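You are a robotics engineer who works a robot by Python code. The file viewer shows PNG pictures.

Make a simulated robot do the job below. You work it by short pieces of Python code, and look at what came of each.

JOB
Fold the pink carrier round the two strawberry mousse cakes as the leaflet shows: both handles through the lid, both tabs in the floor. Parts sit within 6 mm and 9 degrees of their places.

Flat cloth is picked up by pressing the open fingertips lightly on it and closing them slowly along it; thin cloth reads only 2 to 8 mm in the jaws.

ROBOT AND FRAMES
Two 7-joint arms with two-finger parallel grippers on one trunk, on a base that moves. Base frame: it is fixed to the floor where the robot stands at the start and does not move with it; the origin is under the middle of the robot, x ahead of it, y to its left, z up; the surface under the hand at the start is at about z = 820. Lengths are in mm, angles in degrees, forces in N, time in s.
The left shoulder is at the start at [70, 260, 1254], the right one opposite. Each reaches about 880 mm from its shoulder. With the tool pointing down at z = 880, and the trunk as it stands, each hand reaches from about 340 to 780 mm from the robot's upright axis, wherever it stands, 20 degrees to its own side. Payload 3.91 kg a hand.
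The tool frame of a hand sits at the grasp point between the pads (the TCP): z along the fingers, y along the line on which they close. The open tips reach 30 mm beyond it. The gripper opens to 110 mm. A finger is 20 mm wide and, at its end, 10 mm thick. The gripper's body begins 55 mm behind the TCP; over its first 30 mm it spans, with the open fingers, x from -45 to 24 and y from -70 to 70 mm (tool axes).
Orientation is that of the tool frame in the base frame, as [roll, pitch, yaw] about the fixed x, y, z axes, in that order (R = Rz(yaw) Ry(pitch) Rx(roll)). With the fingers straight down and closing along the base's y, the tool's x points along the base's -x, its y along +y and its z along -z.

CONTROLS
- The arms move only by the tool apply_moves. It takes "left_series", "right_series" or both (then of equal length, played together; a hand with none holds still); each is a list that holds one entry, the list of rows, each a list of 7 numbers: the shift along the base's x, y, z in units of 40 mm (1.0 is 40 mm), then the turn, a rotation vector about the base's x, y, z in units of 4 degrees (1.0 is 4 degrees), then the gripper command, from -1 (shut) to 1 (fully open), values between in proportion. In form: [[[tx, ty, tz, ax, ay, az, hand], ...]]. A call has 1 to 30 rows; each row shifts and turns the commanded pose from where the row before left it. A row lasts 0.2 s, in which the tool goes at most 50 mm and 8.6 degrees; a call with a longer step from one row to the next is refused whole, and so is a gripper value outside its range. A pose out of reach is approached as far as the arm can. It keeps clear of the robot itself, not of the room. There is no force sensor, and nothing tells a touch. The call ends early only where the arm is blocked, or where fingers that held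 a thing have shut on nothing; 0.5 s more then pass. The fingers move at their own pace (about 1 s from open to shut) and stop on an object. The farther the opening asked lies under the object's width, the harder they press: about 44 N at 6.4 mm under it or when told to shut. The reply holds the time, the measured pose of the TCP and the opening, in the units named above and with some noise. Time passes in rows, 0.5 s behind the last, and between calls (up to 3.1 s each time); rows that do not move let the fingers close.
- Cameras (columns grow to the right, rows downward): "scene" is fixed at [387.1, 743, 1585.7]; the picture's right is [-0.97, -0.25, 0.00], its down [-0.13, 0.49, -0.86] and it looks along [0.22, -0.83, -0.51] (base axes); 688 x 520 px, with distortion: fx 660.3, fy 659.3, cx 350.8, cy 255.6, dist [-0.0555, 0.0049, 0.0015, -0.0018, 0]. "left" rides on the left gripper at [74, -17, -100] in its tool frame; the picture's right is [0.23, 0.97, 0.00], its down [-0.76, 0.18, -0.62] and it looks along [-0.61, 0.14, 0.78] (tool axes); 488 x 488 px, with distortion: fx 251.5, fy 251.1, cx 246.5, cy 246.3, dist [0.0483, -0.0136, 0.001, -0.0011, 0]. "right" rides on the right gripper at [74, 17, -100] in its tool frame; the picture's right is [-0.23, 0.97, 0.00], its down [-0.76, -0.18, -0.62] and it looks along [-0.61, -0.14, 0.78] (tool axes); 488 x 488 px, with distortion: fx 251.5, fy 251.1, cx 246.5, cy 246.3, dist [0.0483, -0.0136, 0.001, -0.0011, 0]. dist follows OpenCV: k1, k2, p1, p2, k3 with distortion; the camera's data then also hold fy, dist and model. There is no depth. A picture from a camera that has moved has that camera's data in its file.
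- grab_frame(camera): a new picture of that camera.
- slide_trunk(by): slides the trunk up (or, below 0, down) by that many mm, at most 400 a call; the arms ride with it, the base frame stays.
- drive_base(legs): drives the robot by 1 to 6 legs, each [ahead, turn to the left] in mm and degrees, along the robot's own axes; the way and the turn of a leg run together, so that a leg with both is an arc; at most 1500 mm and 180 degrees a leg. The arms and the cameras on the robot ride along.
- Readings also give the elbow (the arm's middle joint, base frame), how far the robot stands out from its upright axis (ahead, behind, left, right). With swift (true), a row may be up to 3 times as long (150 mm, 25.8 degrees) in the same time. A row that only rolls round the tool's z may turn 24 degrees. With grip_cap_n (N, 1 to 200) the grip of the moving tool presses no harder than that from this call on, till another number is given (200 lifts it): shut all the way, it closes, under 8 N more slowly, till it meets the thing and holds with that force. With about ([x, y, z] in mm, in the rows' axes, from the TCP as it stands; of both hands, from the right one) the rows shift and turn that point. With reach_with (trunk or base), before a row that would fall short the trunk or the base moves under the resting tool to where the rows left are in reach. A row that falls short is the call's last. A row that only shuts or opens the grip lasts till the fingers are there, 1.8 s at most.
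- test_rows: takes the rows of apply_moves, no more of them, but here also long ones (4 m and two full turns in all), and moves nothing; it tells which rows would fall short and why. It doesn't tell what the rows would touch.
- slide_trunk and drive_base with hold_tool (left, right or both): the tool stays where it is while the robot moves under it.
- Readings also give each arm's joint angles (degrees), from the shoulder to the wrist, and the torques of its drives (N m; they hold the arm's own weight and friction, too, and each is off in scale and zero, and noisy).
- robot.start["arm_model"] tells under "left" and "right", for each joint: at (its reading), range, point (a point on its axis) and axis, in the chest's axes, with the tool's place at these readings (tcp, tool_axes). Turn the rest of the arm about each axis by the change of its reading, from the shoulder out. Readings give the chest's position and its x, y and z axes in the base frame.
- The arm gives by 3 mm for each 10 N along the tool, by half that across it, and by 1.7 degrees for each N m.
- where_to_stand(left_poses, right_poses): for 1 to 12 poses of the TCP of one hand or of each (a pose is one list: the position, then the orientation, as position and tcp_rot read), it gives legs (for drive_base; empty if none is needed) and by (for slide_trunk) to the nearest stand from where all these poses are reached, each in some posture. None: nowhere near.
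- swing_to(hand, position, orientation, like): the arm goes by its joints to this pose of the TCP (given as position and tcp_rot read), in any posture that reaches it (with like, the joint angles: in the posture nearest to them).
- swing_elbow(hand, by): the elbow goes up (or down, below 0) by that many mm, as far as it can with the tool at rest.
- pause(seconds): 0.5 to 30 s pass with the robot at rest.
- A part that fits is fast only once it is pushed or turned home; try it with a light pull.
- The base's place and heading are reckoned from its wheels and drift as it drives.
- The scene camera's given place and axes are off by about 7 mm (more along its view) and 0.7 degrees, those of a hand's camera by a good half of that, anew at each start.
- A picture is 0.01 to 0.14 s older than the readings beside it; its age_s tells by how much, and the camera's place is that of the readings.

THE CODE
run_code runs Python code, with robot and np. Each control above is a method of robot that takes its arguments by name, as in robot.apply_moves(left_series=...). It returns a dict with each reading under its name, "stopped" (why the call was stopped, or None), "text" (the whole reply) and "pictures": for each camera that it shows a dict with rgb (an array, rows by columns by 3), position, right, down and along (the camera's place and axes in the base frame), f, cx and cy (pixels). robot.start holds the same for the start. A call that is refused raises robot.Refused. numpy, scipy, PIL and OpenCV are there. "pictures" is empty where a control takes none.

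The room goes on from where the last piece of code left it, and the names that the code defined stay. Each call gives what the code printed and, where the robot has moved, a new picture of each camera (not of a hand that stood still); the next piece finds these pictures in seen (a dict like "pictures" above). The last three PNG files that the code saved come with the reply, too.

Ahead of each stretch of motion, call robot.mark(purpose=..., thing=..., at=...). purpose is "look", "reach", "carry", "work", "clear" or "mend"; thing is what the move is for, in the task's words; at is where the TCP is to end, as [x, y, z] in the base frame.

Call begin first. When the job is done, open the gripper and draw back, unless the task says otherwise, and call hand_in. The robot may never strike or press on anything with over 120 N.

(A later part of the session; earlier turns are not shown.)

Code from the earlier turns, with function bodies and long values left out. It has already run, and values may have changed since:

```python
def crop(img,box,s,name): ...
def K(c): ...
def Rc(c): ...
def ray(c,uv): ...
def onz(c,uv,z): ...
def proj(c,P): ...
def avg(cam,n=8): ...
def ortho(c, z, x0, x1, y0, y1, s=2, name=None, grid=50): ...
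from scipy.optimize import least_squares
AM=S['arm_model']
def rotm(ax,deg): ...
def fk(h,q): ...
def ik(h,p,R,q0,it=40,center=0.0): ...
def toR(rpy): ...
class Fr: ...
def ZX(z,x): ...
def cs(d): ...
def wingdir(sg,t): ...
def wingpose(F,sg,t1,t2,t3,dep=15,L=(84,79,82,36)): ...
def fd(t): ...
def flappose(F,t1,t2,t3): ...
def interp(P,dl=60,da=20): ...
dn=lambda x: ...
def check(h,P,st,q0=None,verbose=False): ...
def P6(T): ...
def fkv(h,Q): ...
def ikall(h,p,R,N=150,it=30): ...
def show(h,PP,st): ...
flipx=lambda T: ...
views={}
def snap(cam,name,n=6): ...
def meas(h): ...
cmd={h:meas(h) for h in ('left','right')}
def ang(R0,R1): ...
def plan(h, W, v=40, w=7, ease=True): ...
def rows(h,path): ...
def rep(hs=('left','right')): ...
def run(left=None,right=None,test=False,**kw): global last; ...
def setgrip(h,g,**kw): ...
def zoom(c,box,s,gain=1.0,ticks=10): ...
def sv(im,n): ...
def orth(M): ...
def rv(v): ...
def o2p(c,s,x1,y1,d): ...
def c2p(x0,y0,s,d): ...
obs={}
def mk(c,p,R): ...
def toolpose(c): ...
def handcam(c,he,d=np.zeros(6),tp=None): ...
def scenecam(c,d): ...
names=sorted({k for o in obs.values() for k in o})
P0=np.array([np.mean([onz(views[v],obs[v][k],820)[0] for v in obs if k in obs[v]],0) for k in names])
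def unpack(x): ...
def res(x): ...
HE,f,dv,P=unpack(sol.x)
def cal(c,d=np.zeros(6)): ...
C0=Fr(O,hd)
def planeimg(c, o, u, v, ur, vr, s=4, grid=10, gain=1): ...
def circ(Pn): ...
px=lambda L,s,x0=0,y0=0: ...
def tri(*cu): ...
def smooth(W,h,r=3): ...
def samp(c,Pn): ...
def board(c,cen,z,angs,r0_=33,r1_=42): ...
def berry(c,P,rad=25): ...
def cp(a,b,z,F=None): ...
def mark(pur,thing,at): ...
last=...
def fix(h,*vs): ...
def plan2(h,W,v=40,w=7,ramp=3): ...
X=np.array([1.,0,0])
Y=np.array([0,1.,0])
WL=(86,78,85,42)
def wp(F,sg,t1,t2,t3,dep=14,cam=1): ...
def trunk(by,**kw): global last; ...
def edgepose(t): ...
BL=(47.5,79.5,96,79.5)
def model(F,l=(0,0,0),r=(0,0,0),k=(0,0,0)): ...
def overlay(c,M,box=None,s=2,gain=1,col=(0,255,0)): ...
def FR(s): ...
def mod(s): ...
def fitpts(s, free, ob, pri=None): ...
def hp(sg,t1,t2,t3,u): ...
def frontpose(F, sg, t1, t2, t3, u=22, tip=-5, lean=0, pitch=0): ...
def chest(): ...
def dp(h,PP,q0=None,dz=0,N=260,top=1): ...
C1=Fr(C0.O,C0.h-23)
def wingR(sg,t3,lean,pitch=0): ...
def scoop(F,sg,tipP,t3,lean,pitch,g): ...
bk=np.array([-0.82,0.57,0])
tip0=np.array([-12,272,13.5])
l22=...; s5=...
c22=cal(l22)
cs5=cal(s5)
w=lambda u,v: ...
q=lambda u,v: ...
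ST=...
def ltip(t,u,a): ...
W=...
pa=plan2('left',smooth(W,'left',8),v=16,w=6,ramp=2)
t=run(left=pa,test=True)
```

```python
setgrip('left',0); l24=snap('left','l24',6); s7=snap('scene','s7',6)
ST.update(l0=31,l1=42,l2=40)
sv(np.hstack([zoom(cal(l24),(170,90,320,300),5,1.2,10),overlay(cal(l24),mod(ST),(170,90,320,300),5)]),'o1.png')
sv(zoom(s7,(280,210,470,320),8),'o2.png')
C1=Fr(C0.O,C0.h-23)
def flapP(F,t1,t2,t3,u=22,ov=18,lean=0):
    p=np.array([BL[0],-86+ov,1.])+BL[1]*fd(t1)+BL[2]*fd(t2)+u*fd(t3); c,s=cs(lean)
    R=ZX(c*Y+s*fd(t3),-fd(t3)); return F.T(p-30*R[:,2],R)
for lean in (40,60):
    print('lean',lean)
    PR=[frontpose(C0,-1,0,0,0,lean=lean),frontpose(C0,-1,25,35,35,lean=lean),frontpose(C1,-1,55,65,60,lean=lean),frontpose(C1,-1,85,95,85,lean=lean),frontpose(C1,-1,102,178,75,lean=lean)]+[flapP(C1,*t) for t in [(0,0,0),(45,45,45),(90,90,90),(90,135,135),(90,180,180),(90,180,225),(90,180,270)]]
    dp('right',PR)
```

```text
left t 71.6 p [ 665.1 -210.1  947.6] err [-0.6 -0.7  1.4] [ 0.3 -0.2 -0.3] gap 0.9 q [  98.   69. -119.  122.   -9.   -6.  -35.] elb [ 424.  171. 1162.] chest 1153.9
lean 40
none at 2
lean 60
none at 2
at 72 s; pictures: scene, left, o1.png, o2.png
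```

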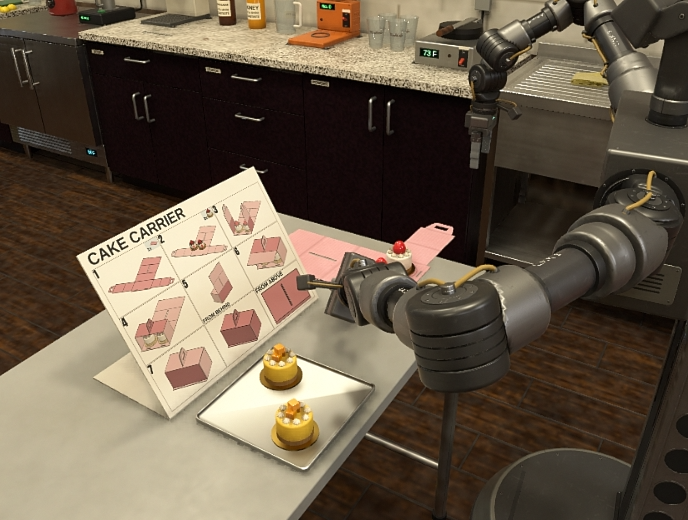

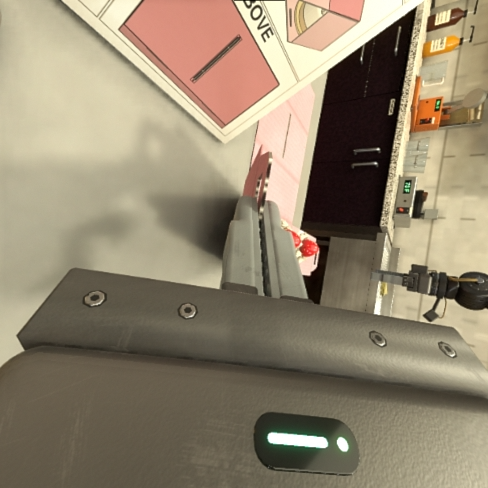

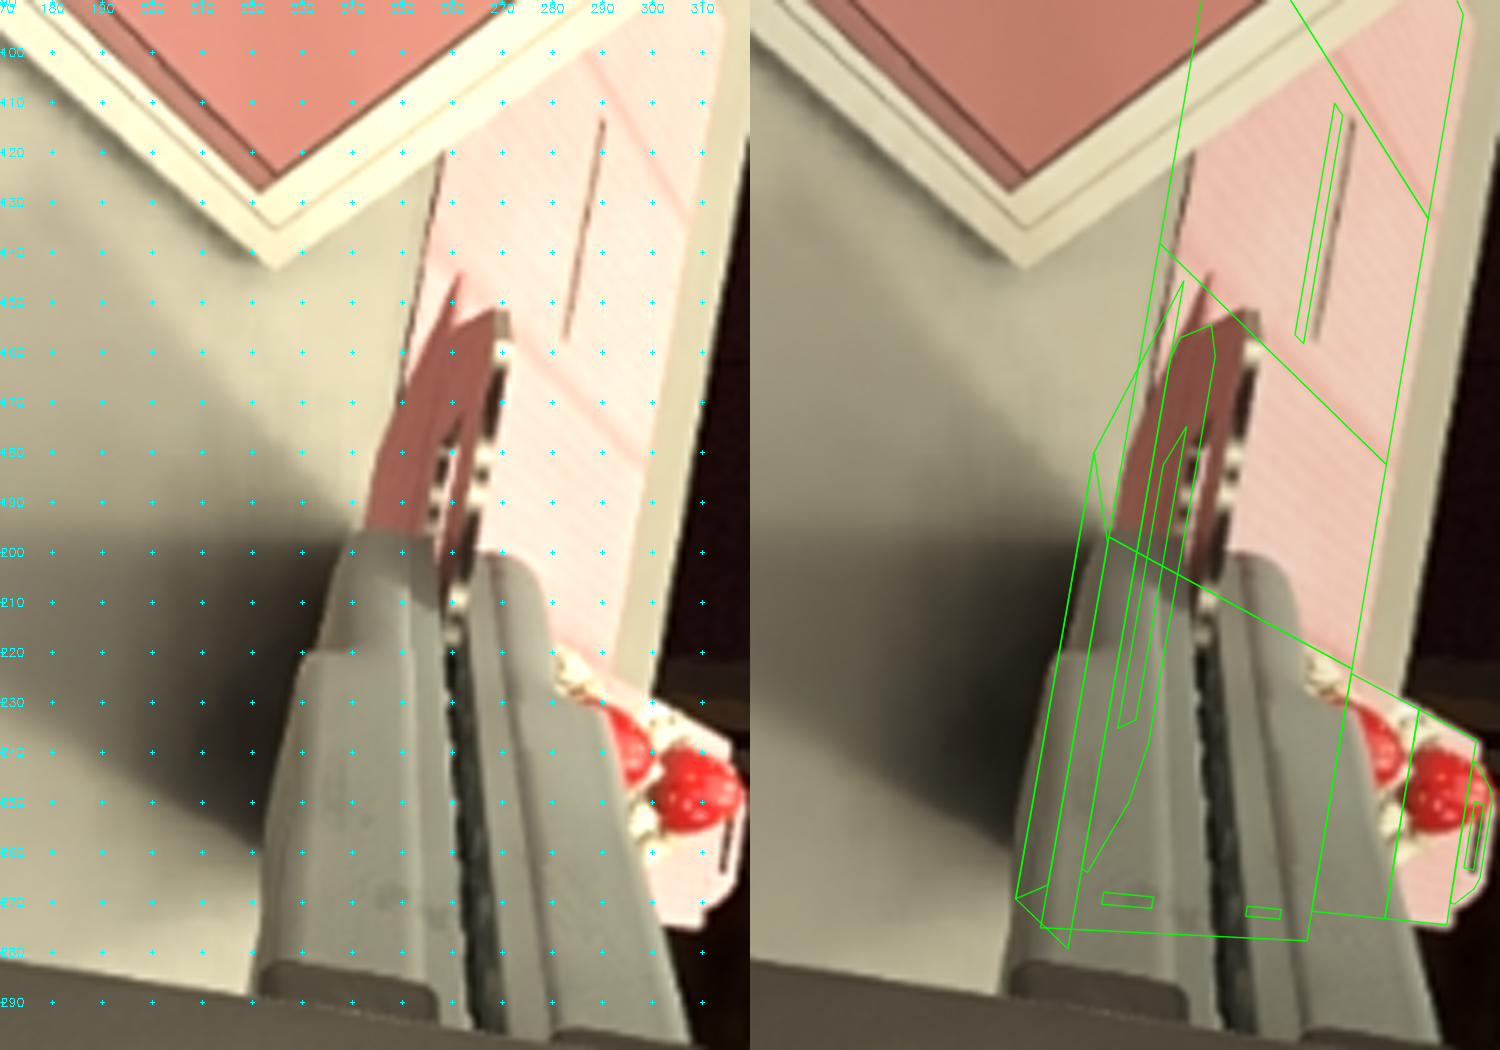

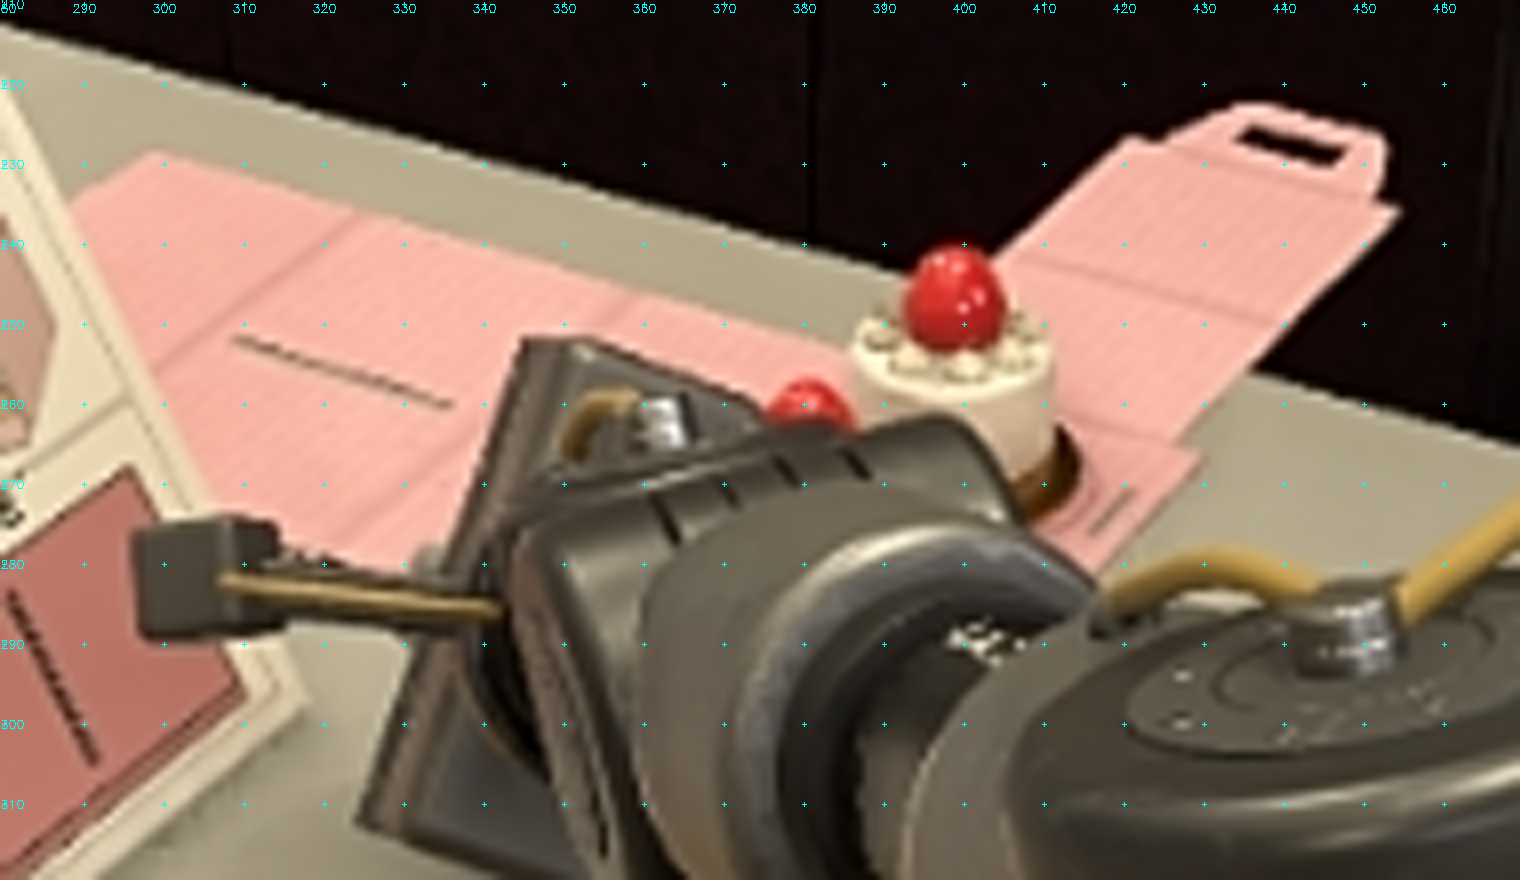

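```python
c24=cal(l24); cs7=cal(s7)
ST=fitpts(ST,dict(x=5,y=5,h=3,l0=10,l1=10,l2=.3),[(cs7,'front',2,(298.3,228.3)),(cs7,'rtop',1,(420.6,226.3)),(cs7,'rtop',2,(454.8,235.7)),(cs7,'floor',1,(429.8,266.3)),(cs7,'rhole',None,(440.7,227.6)),(cs7,'slit',None,(322.3,256)),(c24,'slit',None,(286.5,135.5)),(c24,'ltop',1,(261.8,143.8)),(c24,'ltop',0,(246.5,181)),(c24,'lhan',3,(270,158)),(c24,'lhan',2,(269.7,151.5))])
F=FR(ST); p,R=toolpose(l24); tip=F.inv(p+30*R[:,2]); h0=hp(1,ST['l0'],ST['l1'],40,0)
print('tip',tip,'u',(tip-h0)@wingdir(1,40),'n',(tip-h0)@wingdir(1,130))
for lean in (80,100):
    print('lean',lean)
    PR=[frontpose(C0,-1,0,0,0,lean=lean),frontpose(C0,-1,25,35,35,lean=lean),frontpose(C1,-1,55,65,60,lean=lean),frontpose(C1,-1,85,95,85,lean=lean),frontpose(C1,-1,102,178,75,lean=lean)]
    dp('right',PR)
dp('right',[flapP(C1,*t) for t in [(0,0,0),(45,45,45),(90,90,90),(90,135,135),(90,180,180),(90,180,225),(90,180,270)]]);
```

```text
{'x': (619.4, 0.4), 'y': (-456.0, 1.5), 'h': (-16.2, 0.1), 'l0': (35.7, 0.8), 'l1': (39.0, 0.5), 'l2': (40.1, 0.3)} res [ 0.   0.1  0.1 -0.  -0.1 -0.6  0.8  0.   0.3 -0.4 -0.2  0.5 -2.   0.1  0.3  0.4  0.1 -0.7  0.2 -0.4 -0.6  0.2]
tip [ -5.57964127 231.76079664 112.67673578] u 20.67988177023153 n -0.764055213406789
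lean 80
none at 2
lean 100
42.0 [ 53.  54. -88.  74. -10.  73. -45.] elbow(C0) [-193. -591.  187.]
42.0 [ 87.  60. -98. 101. -42.  39. -34.] elbow(C0) [-171. -611.  320.]
13.0 [ 128.   41. -127.  131.  -32.    9.   28.] elbow(C0) [-148. -527.  504.]
30.0 [ 125.   12. -117.  103.  -54.   35.   34.] elbow(C0) [-103. -345.  539.]
28.0 [ 112.    5. -118.   93.  -44.   22.   32.] elbow(C0) [ -67. -294.  464.]
47.0 [ 44.  30. -47.  56. -28.  39. 125.] elbow(C0) [-154. -464.  103.]
42.0 [ 36.  32. -24.  91. -42.  12.  91.] elbow(C0) [-187. -492.   87.]
21.0 [ 24.  18.  -3. 123. -62. -12.  59.] elbow(C0) [-233. -419.   19.]
10.0 [ 29.  41. -50. 134. -12. -20.   8.] elbow(C0) [-233. -537.   81.]
16.0 [  48.   43. -101.  128.   31.  -13.  -51.] elbow(C0) [-182. -536.  129.]
20.0 [  63.   37. -127.  124.   51.  -12.  -93.] elbow(C0) [-128. -504.  174.]
23.0 [  62.   39. -124.  121.   47.   -9. -135.] elbow(C0) [-134. -514.  173.]
at 72 s; pictures: none, as the robot has not moved
```

```python
F0=FR(ST)
pre=frontpose(F0,-1,0,0,0,u=70,tip=8,lean=100)
p,R=cmd['right']
mid=(F0.p(10,-430,80),F0.R@ZX([-0.1,0.7,-0.7],[0,-0.7,-0.7]),70)
pa=plan2('right',smooth([mid,(*pre,30)],'right',40),v=40,w=8.3,ramp=1)
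run(right=pa,test=True)
o,Rr=chest(); q1,e,_=ik('right',Rr.T@(pre[0]-o),Rr.T@pre[1],[53,54,-88,74,-10,73,-45]); q0=np.array(last['right_joint angles']); print(q1.round(),e)
for f in np.linspace(0,1,11):
    p,R,P,_=fk('right',q0+(q1-q0)*f); print(F0.inv(Rr@(p+30*R[:,2])+o).round(),F0.inv(Rr@P[3]+o).round())
```

```text
25 rows: right hand would fall short: row 17, 18, 19, 20, 21, 22, 23, 24, 25 (row 17: joint 1 at its end (1 is at the shoulder); short by 10.0 mm and 8.0 degrees; another posture of the arm reaches the last pose; with reach_with the robot looks for a place from which the rows are in reach)
[ 54.  55. -90.  67. -10.  81. -46.] 1.1452000049297701e-06
[ -12. -478.  116.] [-203. -570.  531.]
[ -20. -524.  122.] [-251. -614.  519.]
[ -31. -557.  116.] [-293. -650.  491.]
[ -41. -573.   98.] [-325. -677.  451.]
[ -46. -573.   74.] [-345. -694.  402.]
[ -46. -556.   46.] [-350. -701.  350.]
[ -39. -523.   21.] [-340. -697.  299.]
[ -28. -479.    2.] [-315. -684.  254.]
[ -15. -426.   -8.] [-280. -662.  220.]
[  -2. -371.   -8.] [-236. -632.  199.]
[   8. -319.    1.] [-190. -595.  194.]
at 72 s; pictures: scene
```

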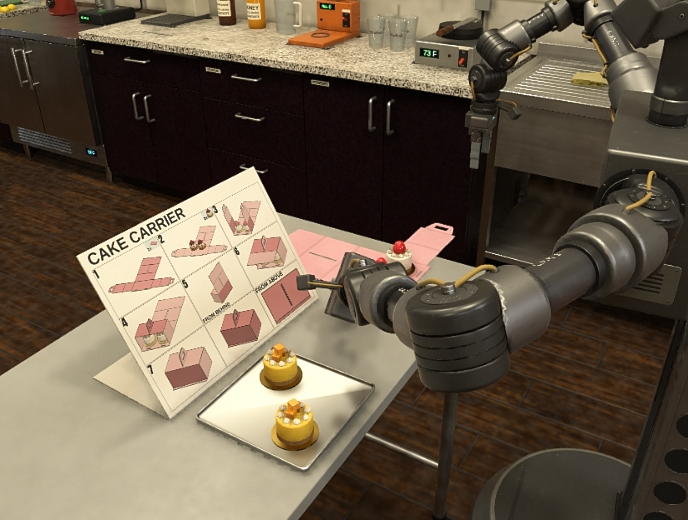

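```python
def swing(h,T,like=None):
    global last
    v=P6(T); kw=dict(like=[float(x) for x in like]) if like is not None else {}
    last=robot.swing_to(hand=h,position=v[:3],orientation=v[3:],**kw); cmd[h]=(np.array(T[0]),T[1]); print(last['stopped']); rep()
pre=frontpose(F0,-1,0,0,0,u=80,tip=10,lean=100)
mark('reach','right handle of the pink carrier',frontpose(F0,-1,0,0,0,u=20,tip=0,lean=100)[0])
swing('right',pre,q1)
r2=snap('right','r2',8); s8=snap('scene','s8',6)
sv(overlay(cal(r2),mod(ST),(100,50,400,330),4),'o1.png')
```

```text
None
left t 75.5 p [ 666.1 -209.8  945.8] err [ 0.4 -0.4 -0.4] [ 0.3 -0.1 -0.3] gap 0.9 q [  98.   68. -119.  122.   -9.   -6.  -35.] elb [ 424.  171. 1162.] chest 1153.8
right t 75.5 p [ 532.8 -804.2  820.6] err [-1.   0.3  0.2] [-0.1 -0.1  0. ] gap 110.0 q [ 54.  56. -92.  66.  -7.  82. -44.] elb [ 270. -975. 1016.] chest 1153.8
at 75 s; pictures: scene, right, o1.png
```

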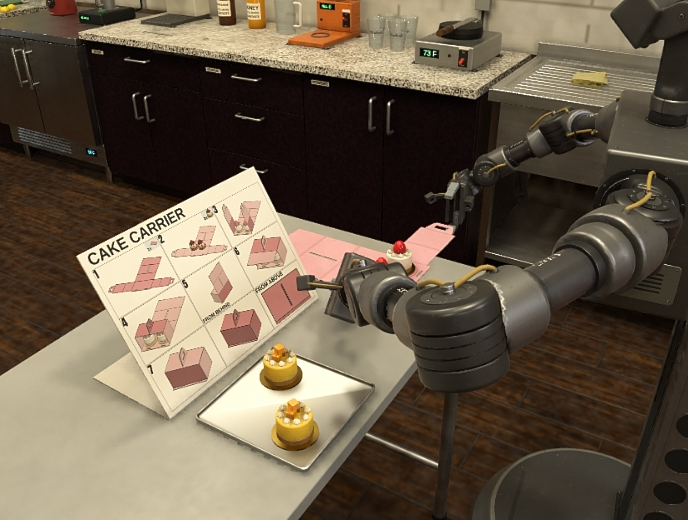

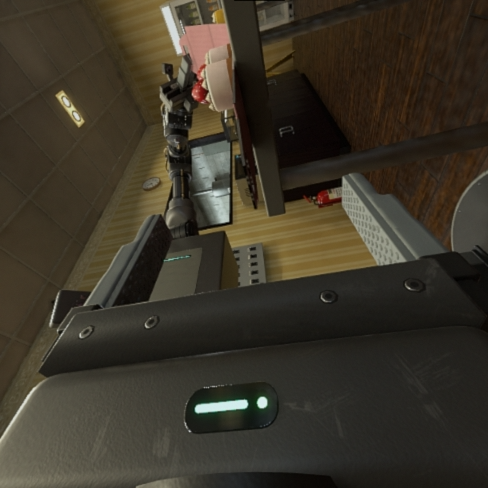

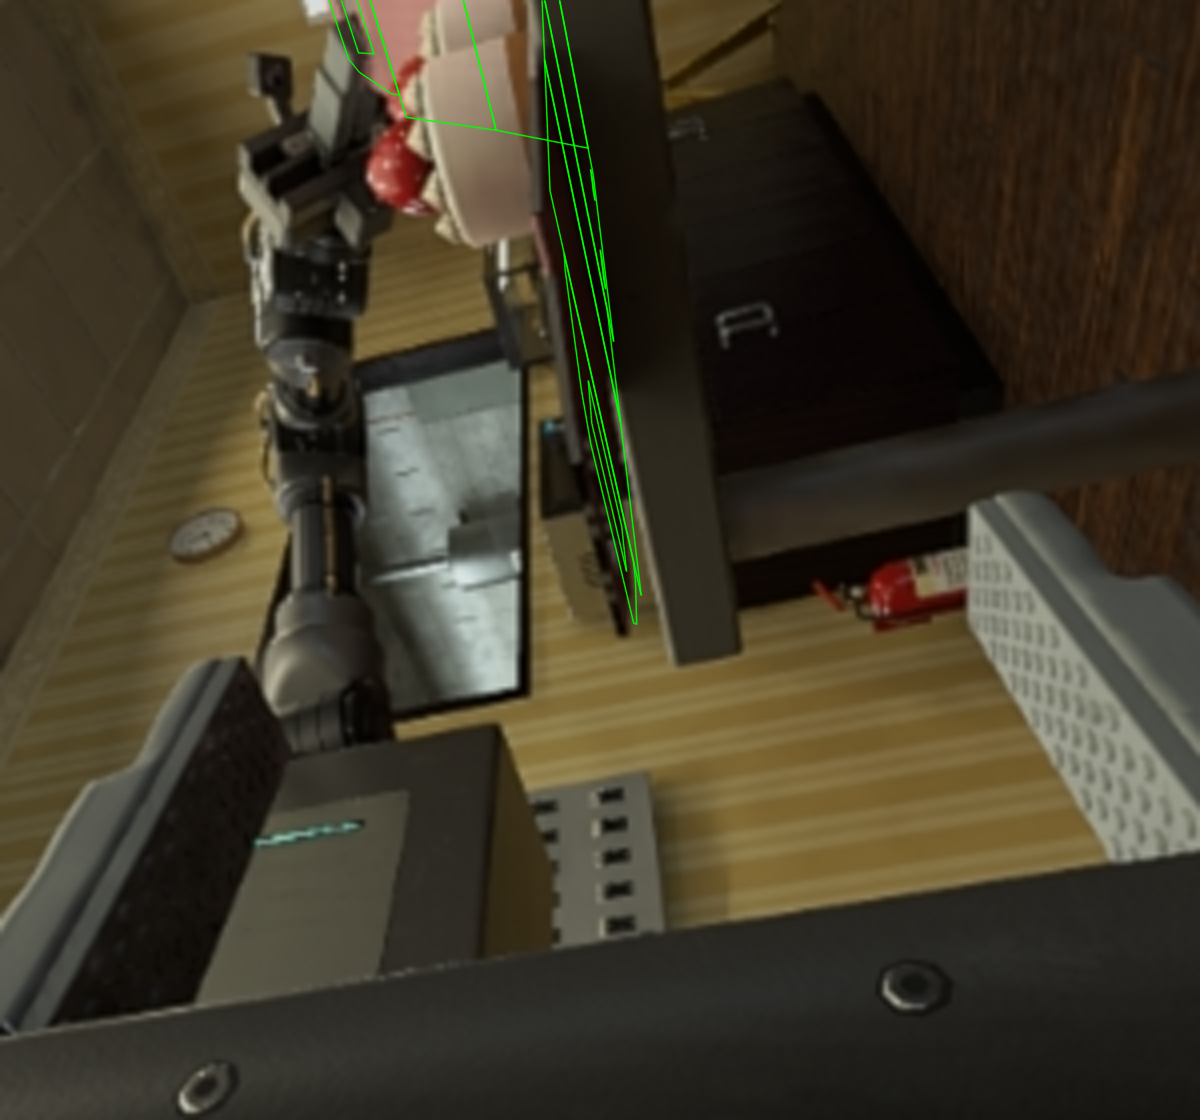

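```python
def pl(v,d): return {k:proj(cal(views[v]),C0.p(a,b,0))[0] for k,(a,b) in d.items()}
obs['l17']=pl('l17',dict(Ltb=(45.3,249.3),Ltf=(-45.5,249.4),Lh=(0,269.9)))
obs['l6']=pl('l6',dict(Rrb=(44.9,-85.3),FR=(-57.7,-85.4),Rrf=(-47,-85.3)))
obs['l16']=pl('l16',dict(FL=(-57.2,86.6),sr=(-48.5,-43.3),Lrb=(45,86.3)))
vn=['l1','l2','r1','r0','l17','l6','l16']
res2=lambda x:np.r_[res(x),x[21]/0.25]
sol=least_squares(res2,np.r_[HE['left'],HE['right'],HE['scene'],np.zeros(4+6*len(vn)),P0.ravel()],loss='soft_l1',f_scale=2)
HE2,f,dv,P=unpack(sol.x); print({k:v.round(2) for k,v in HE2.items()},f.round(2),dv.round(1),sol.cost,sep='\n')
PT=dict(zip(names,P)); O2=np.mean([PT[k] for k in ['Ltb','Ltf','Rtb','Rtf','Lrb','Lrf','Rrb','Rrf']],0); print(O2)
for k in PT: print(k,Fr(O2,C0.h).inv(PT[k]).round(1))
```

```text
{'left': array([ 0.2 , -5.43, -1.51,  0.04,  0.34,  0.01]), 'right': array([ 3.51, -1.39, -7.21,  0.04,  0.21, -0.3 ]), 'scene': array([ 3.79, -2.89,  0.74, -0.34, -0.48, -0.07])}
[-0.35  0.34 -0.09 -0.08]
[[ 0.4 -0.  -0.1  0.  -0.  -0. ]
 [-0.1  0.2 -0.3 -0.   0.   0. ]
 [-0.1  0.1  0.1  0.   0.   0. ]
 [10.1  2.9  0.3 -0.   0.   0.1]
 [-0.3  0.1 -0.4 -0.  -0.   0. ]
 [-0.1  0.   0.2 -0.   0.   0. ]
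 [ 0.2 -0.5  1.2 -0.  -0.   0. ]]
29.340482870210263
[ 619.26916967 -453.21897859  821.09024212]
FL [-56.8  86.4   0.2]
FR [-57.  -85.8   0.3]
Lh [  0.5 268.7   0.4]
Lrb [46.2 86.2  0.3]
Lrf [-45.6  86.5   0.3]
Ltb [ 45.3 248.4   0.3]
Ltf [-44.8 248.4   0.3]
Rh [  -0.2 -269.1   -0.8]
Rrb [ 45.3 -85.7   0.3]
Rrf [-46.3 -85.9   0.4]
Rtb [  46. -249.   -1.]
Rtf [ -46.2 -248.8   -0.9]
sl [-47.6  45.8   0.3]
sr [-47.9 -44.2   0.3]
at 75 s; pictures: none, as the robot has not moved
```

```python
HE=HE2; ST['z']=820.7; WL=(86,78,84.7,42)
def hp(sg,t1,t2,t3,u): return np.array([0,sg*WL[0],0.])+WL[1]*wingdir(sg,t1)+WL[2]*wingdir(sg,t2)+u*wingdir(sg,t3)
def flapP(F,t1,t2,t3,u=22,ov=18,lean=0):
    p=np.array([BL[0],-86+ov,0.])+BL[1]*fd(t1)+BL[2]*fd(t2)+u*fd(t3); c,s=cs(lean)
    R=ZX(c*Y+s*fd(t3),-fd(t3)); return F.T(p-30*R[:,2],R)
c24=cal(l24); cs7=cal(s7)
ST=fitpts(ST,dict(x=5,y=5,h=3,l0=10,l1=10,l2=.3,r1=1,r2=1),[(cs7,'front',2,(298.3,228.3)),(cs7,'rtop',1,(420.6,226.3)),(cs7,'rtop',2,(454.8,235.7)),(cs7,'floor',1,(429.8,266.3)),(cs7,'rhole',None,(440.7,227.6)),(cs7,'slit',None,(322.3,256)),(c24,'slit',None,(286.5,135.5)),(c24,'ltop',1,(261.8,143.8)),(c24,'ltop',0,(246.5,181)),(c24,'lhan',3,(270,158)),(c24,'lhan',2,(269.7,151.5)),(cal(r2),'rhan',4,px((624,634),4,100,50))])
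F0=FR(ST)
p,R=toolpose(l24); tip=F0.inv(p+30*R[:,2]); h0=hp(1,ST['l0'],ST['l1'],40,0)
print('tip',tip,'u',(tip-h0)@wingdir(1,40),'n',(tip-h0)@wingdir(1,130))
T=frontpose(F0,-1,0,0,0,u=20,tip=0,lean=100)
pa=plan2('right',[(*T,20)],v=20,ramp=2)
run(right=pa+[(*T,0)],grip_cap_n=20)
r3=snap('right','r3',8); s9=snap('scene','s9',6)
sv(np.hstack([overlay(cal(r3),mod(ST),(150,50,350,300),4,1.6),overlay(cal(s9),mod(ST),(350,180,475,305),8)]),'o1.png')
```

```text
{'x': (619.0, 0.4), 'y': (-457.6, 1.5), 'h': (-16.4, 0.1), 'l0': (34.1, 0.8), 'l1': (39.1, 0.6), 'l2': (40.1, 0.3), 'r1': (0.1, 0.6), 'r2': (0.6, 1.0)} res [ 0.2  0.   0.3 -0.1  0.1 -0.7  1.  -0.   0.5 -0.6 -0.1  0.4 -0.8  0.4  0.4  0.5  0.1 -1.1  0.2 -0.5 -0.7  0.2  0.3 -0.7]
tip [ -6.26352414 233.37967523 111.37673578] u 22.215651997067408 n -0.09588493923175341
right t 81.1 p [ 540.1 -744.7  819.9] err [ 0.1  0.5 -0.8] [ 0. -0. -0.] gap 0.7 q [ 53.  55. -89.  75.  -7.  72. -43.] elb [ 272. -971. 1005.] chest 1153.7
at 81 s; pictures: scene, right, o1.png
```

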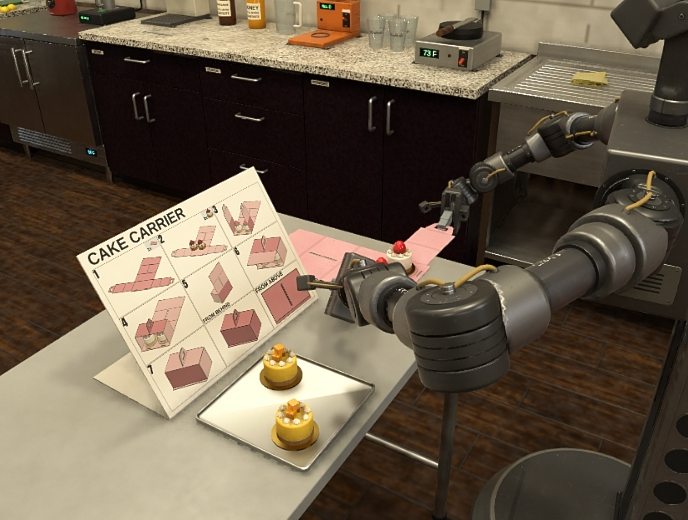

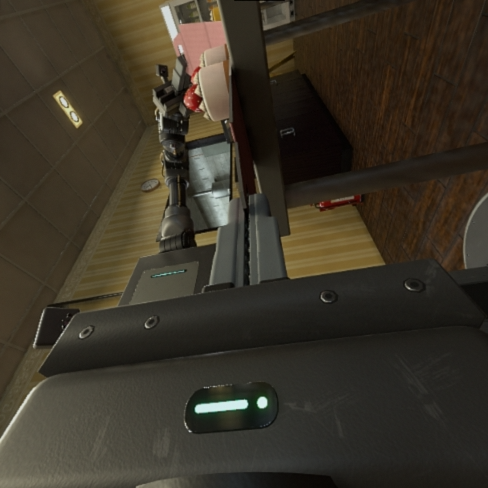

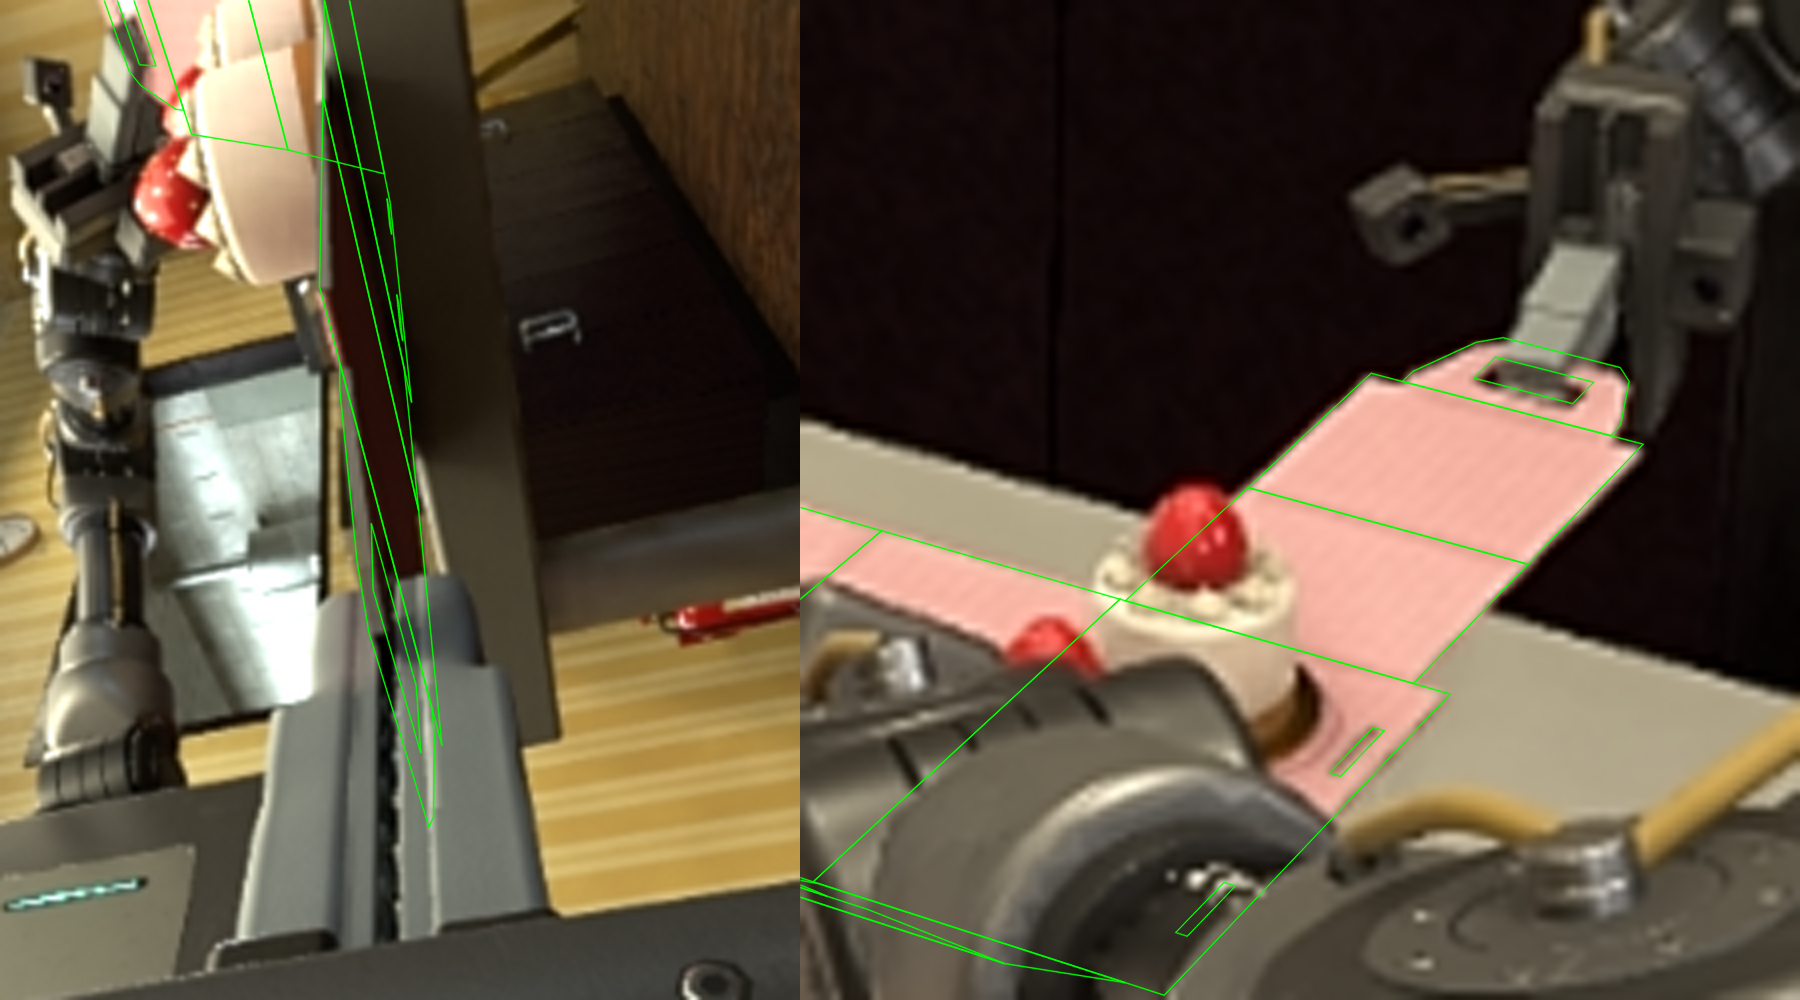

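```python
def LP(F,t): return (*frontpose(F,1,*t,u=21.5,tip=-6,lean=50),0)
def RP(F,t): return (*frontpose(F,-1,*t,u=20.5,tip=0,lean=100),0)
from scipy.interpolate import PchipInterpolator as PC
ks=[0,.2,.5,1]
fl=PC(ks,[(34,39.2,40),(34,50,45),(45,69,58),(76,100,84)]); fr=PC(ks,[(0,0,0),(9,25,21),(36,60,50),(76,100,84)]); fh=PC([0,.3,.65,.95,1],[0,0,-11,-21.5,-22])
n=24; ss=(1-np.cos(np.pi*np.arange(1,n+1)/n))/2*0.6+0.4*np.arange(1,n+1)/n
pl_=[LP(Fr(F0.O,F0.h+fh(s)),fl(s)) for s in ss]; pr_=[RP(Fr(F0.O,F0.h+fh(s)),fr(s)) for s in ss]
print(np.array(rows('left',pl_))[:3].round(2),np.array(rows('right',pr_))[:3].round(2))
t=run(left=pl_,right=pr_,test=True)
F1=Fr(F0.O,F0.h-22)
if 'short' not in t['text']:
    mark('work','both sides of the pink carrier',pr_[-1][0])
    run(left=pl_,right=pr_,grip_cap_n=30)
    ST.update(h=F1.h,l0=76,l1=100,l2=84,r0=76,r1=100,r2=84)
    r4=snap('right','r4',6); l25=snap('left','l25',6); s10=snap('scene','s10',6)
    sv(np.hstack([overlay(cal(l25),mod(ST),(0,0,488,330),1.8),overlay(cal(r4),mod(ST),(0,0,488,330),1.8)]),'o1.png'); sv(overlay(cal(s10),mod(ST),(280,150,490,330),6),'o2.png')
```

```text
[[-0.02 -0.05  0.04  0.09 -0.02 -0.19 -1.  ]
 [-0.01 -0.03  0.04  0.12 -0.03  0.   -1.  ]
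 [-0.01 -0.04  0.05  0.16 -0.05 -0.   -1.  ]] [[-0.   -0.01  0.16 -0.5   0.15  0.   -1.  ]
 [ 0.    0.01  0.2  -0.63  0.18 -0.   -1.  ]
 [ 0.01  0.03  0.24 -0.75  0.22  0.   -1.  ]]
24 rows: every row is in reach
left t 86.4 p [ 659.4 -366.1 1024.4] err [1.3 1.4 0.4] [ 0.4 -0.1 -0.2] gap 0.9 q [ 121.   30. -117.  122.  -43.  -16.  -28.] elb [ 533.  -26. 1314.] chest 1151.4
right t 86.4 p [ 563.5 -535.3 1031.5] err [-0.4  0.3  1.9] [-0.5 -0.  -0. ] gap 0.7 q [ 116.   17. -102.  102.  -70.   30.   28.] elb [ 444. -787. 1310.] chest 1151.4
at 86 s; pictures: scene, right, left, o1.png, o2.png
```

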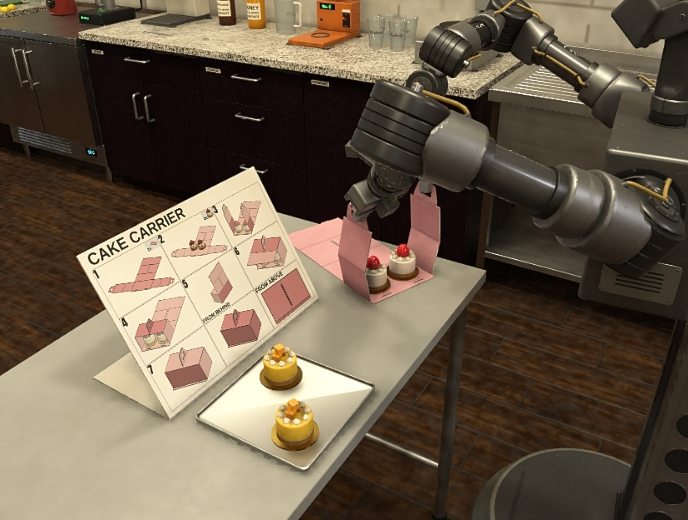

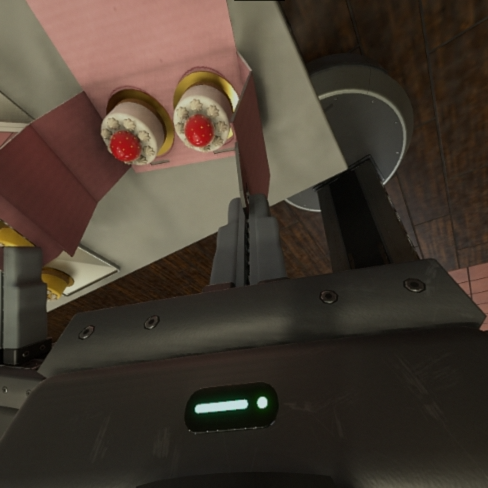

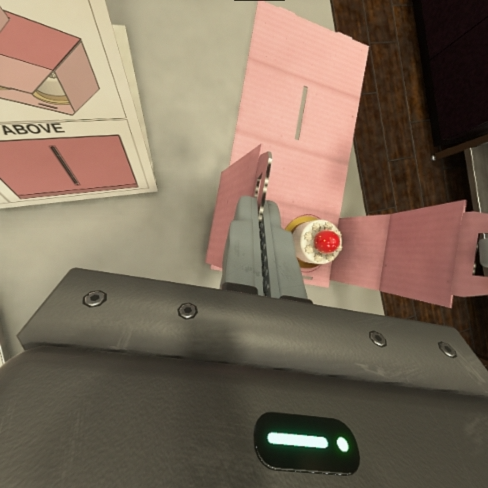

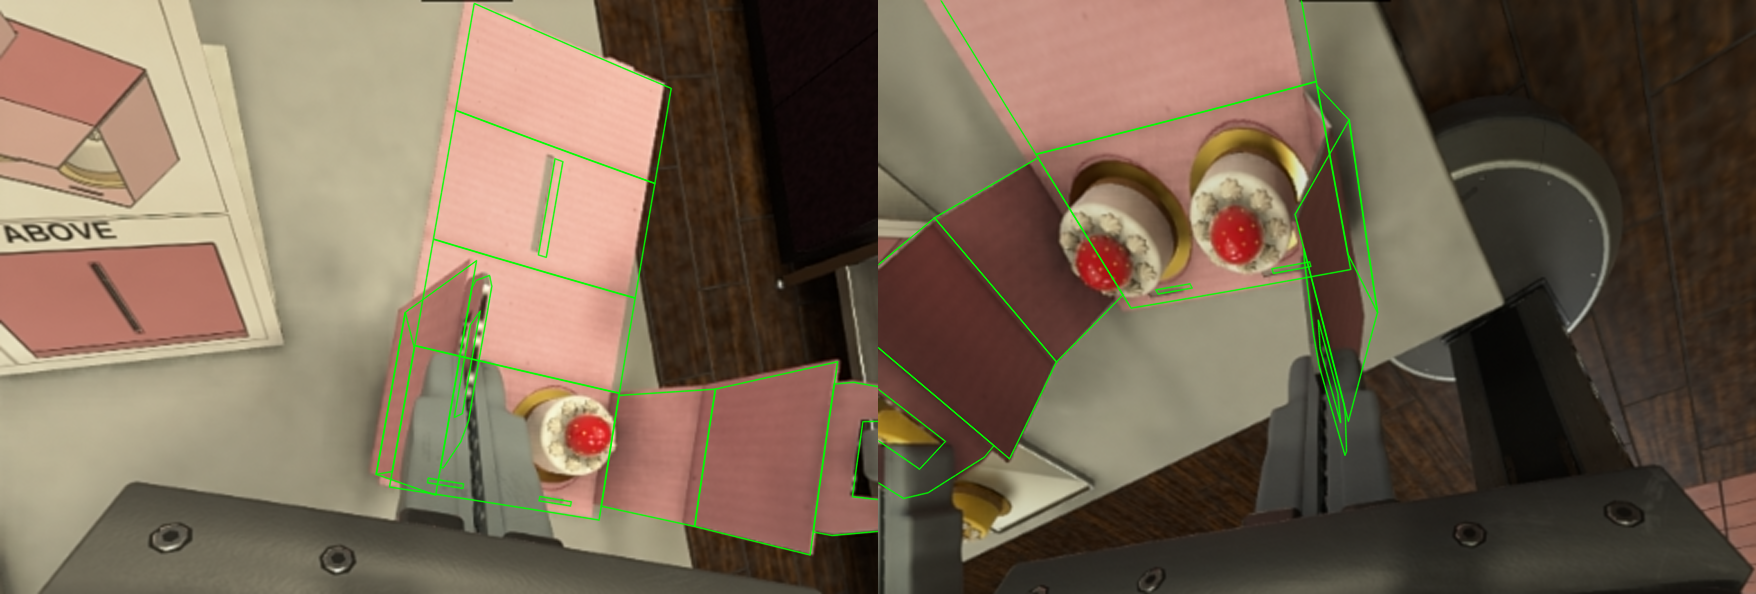

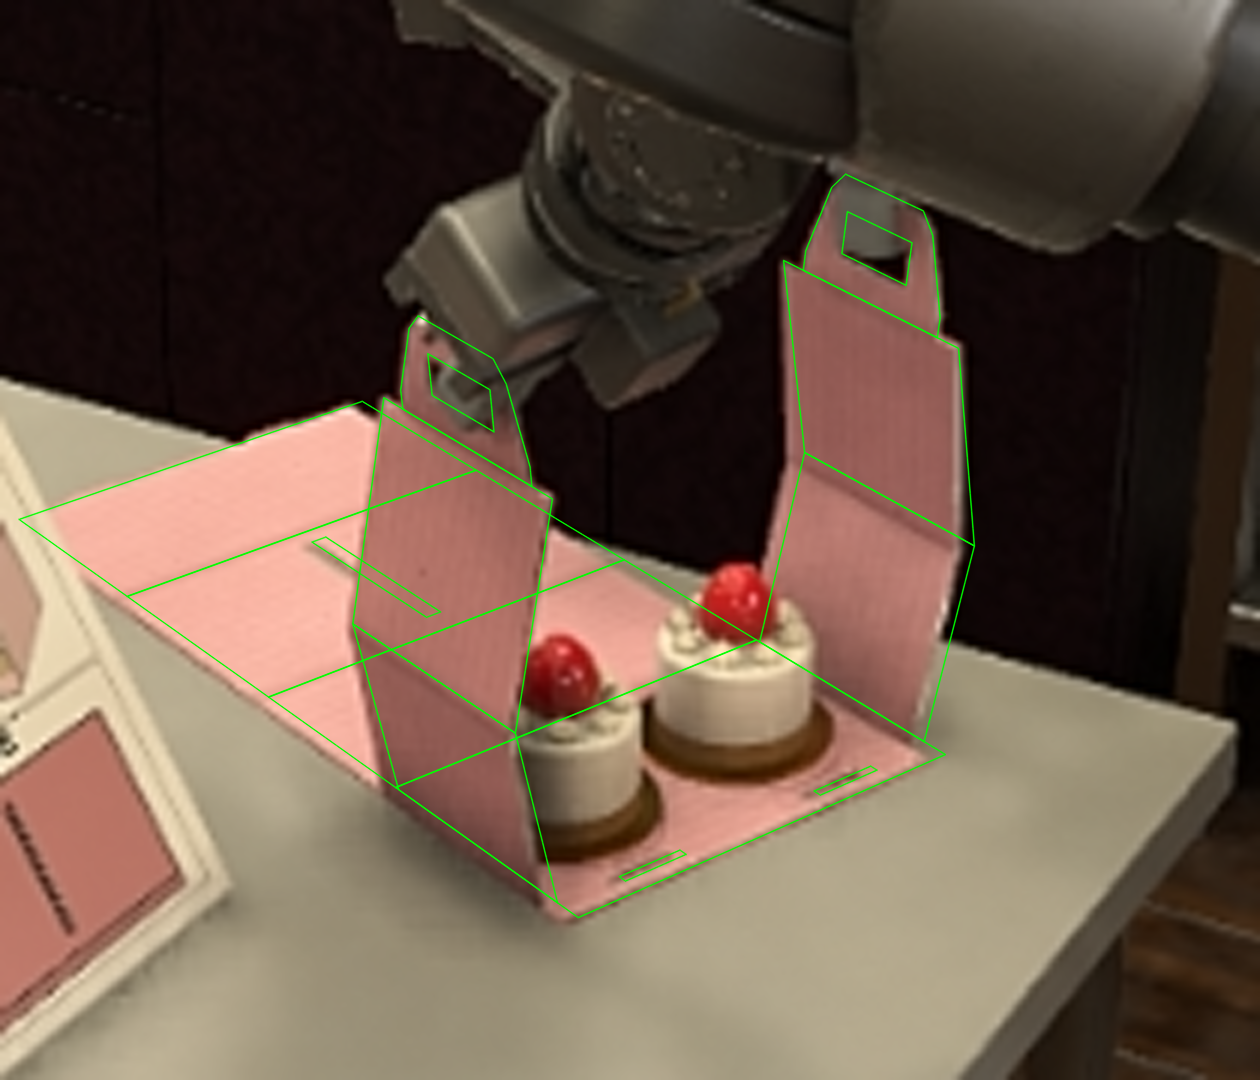

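```python
c25=cal(l25); cr4=cal(r4); cs=cs  # keep helper
c10=cal(s10); q=lambda u,v:px((u,v),6,280,150); w=lambda u,v:px((u,v),1.8); e=lambda u,v:px((u-878,v),1.8)
ob=[(c10,'floor',0,q(567,921)),(c10,'floor',1,q(936,759)),(c10,'front',2,q(350,405)),(c10,'slit',None,q(366,582)),(c10,'ltop',2,q(555,496)),(c10,'rtop',1,q(783,262)),(c10,'rtop',2,q(962,347)),(c10,'rtop',0,q(788,455)),(c10,'rtop',3,q(960,549)),(c10,'ltop',3,q(511,733)),
 (c25,'slit',None,w(543.5,204.5)),(c25,'front',2,w(664,84)),(c25,'ltop',1,w(470,260)),(c25,'ltop',0,w(399,308)),(c25,'rtop',1,w(839,359)),(c25,'rtop',2,w(813,555)),(c25,'rtop',0,w(706,386)),(c25,'floor',1,w(593,516)),
 (cr4,'ltop',2,e(1011,461)),(cr4,'ltop',0,e(933,221)),(cr4,'floor',0,e(1126,311)),(cr4,'rtop',0,e(1332,125))]
ST=fitpts(ST,dict(x=8,y=8,h=3,l0=10,l1=10,r0=10,r1=10),ob); F1=FR(ST)
for h,v,n_,sg in (('left',l25,'l',1),('right',r4,'r',-1)):
    p,R=toolpose(v); tip=F1.inv(p+30*R[:,2]); h0=hp(sg,ST[n_+'0'],ST[n_+'1'],84,0); print(h,'tip',tip,'u',(tip-h0)@wingdir(sg,84),'n',(tip-h0)@wingdir(sg,174))
A1,B1=F1.R[:,0],F1.R[:,1]
sv(planeimg(c25,F1.O+[0,0,.7],-B1,A1,(-110,120),(90,320),5),'o1.png')
sv(planeimg(cr4,F1.O+[0,0,2],-B1,A1,(-110,130),(-70,90),5),'o2.png')
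for b in (42.5,-42.5):
    try: print(F1.inv(tri((cr4,berry(cr4,F1.p(0,b,55),22)),(c10,berry(c10,F1.p(0,b,55),9)))[0]))
    except Exception as ex: print(ex)
```

```text
{'x': (622.1, 0.4), 'y': (-453.3, 0.5), 'h': (-38.0, 0.1), 'l0': (78.0, 0.6), 'l1': (100.6, 0.7), 'r0': (77.3, 0.5), 'r1': (95.6, 0.4)} res [ 0.3  0.4 -0.2 -0.1 -0.3  0.1 -0.6 -0.1 -0.8  0.7 -0.3 -0.8 -0.8 -0.4  0.2  0.3  0.   0.2  0.1  0.4 -0.2  0.9 -0.1  0.5  0.8  0.5  0.5  2.4  0.2  0.6 -0.2
 -0.1  0.4  0.1  0.5  1.6 -1.8 -0.1 -1.4  0.2 -0.  -0.5 -0.3 -0.8]
left tip [ -5.10710407  88.90699087 180.60729921] u 21.18806034080306 n -0.011055260986274703
right tip [ -0.41470332 -97.3919102  181.95492254] u 21.702894484503705 n -0.29064128453640387
[ 0.83768275 44.10595625 54.72341511]
[  2.09889805 -39.92689717  55.75654655]
at 86 s; pictures: o1.png, o2.png
```

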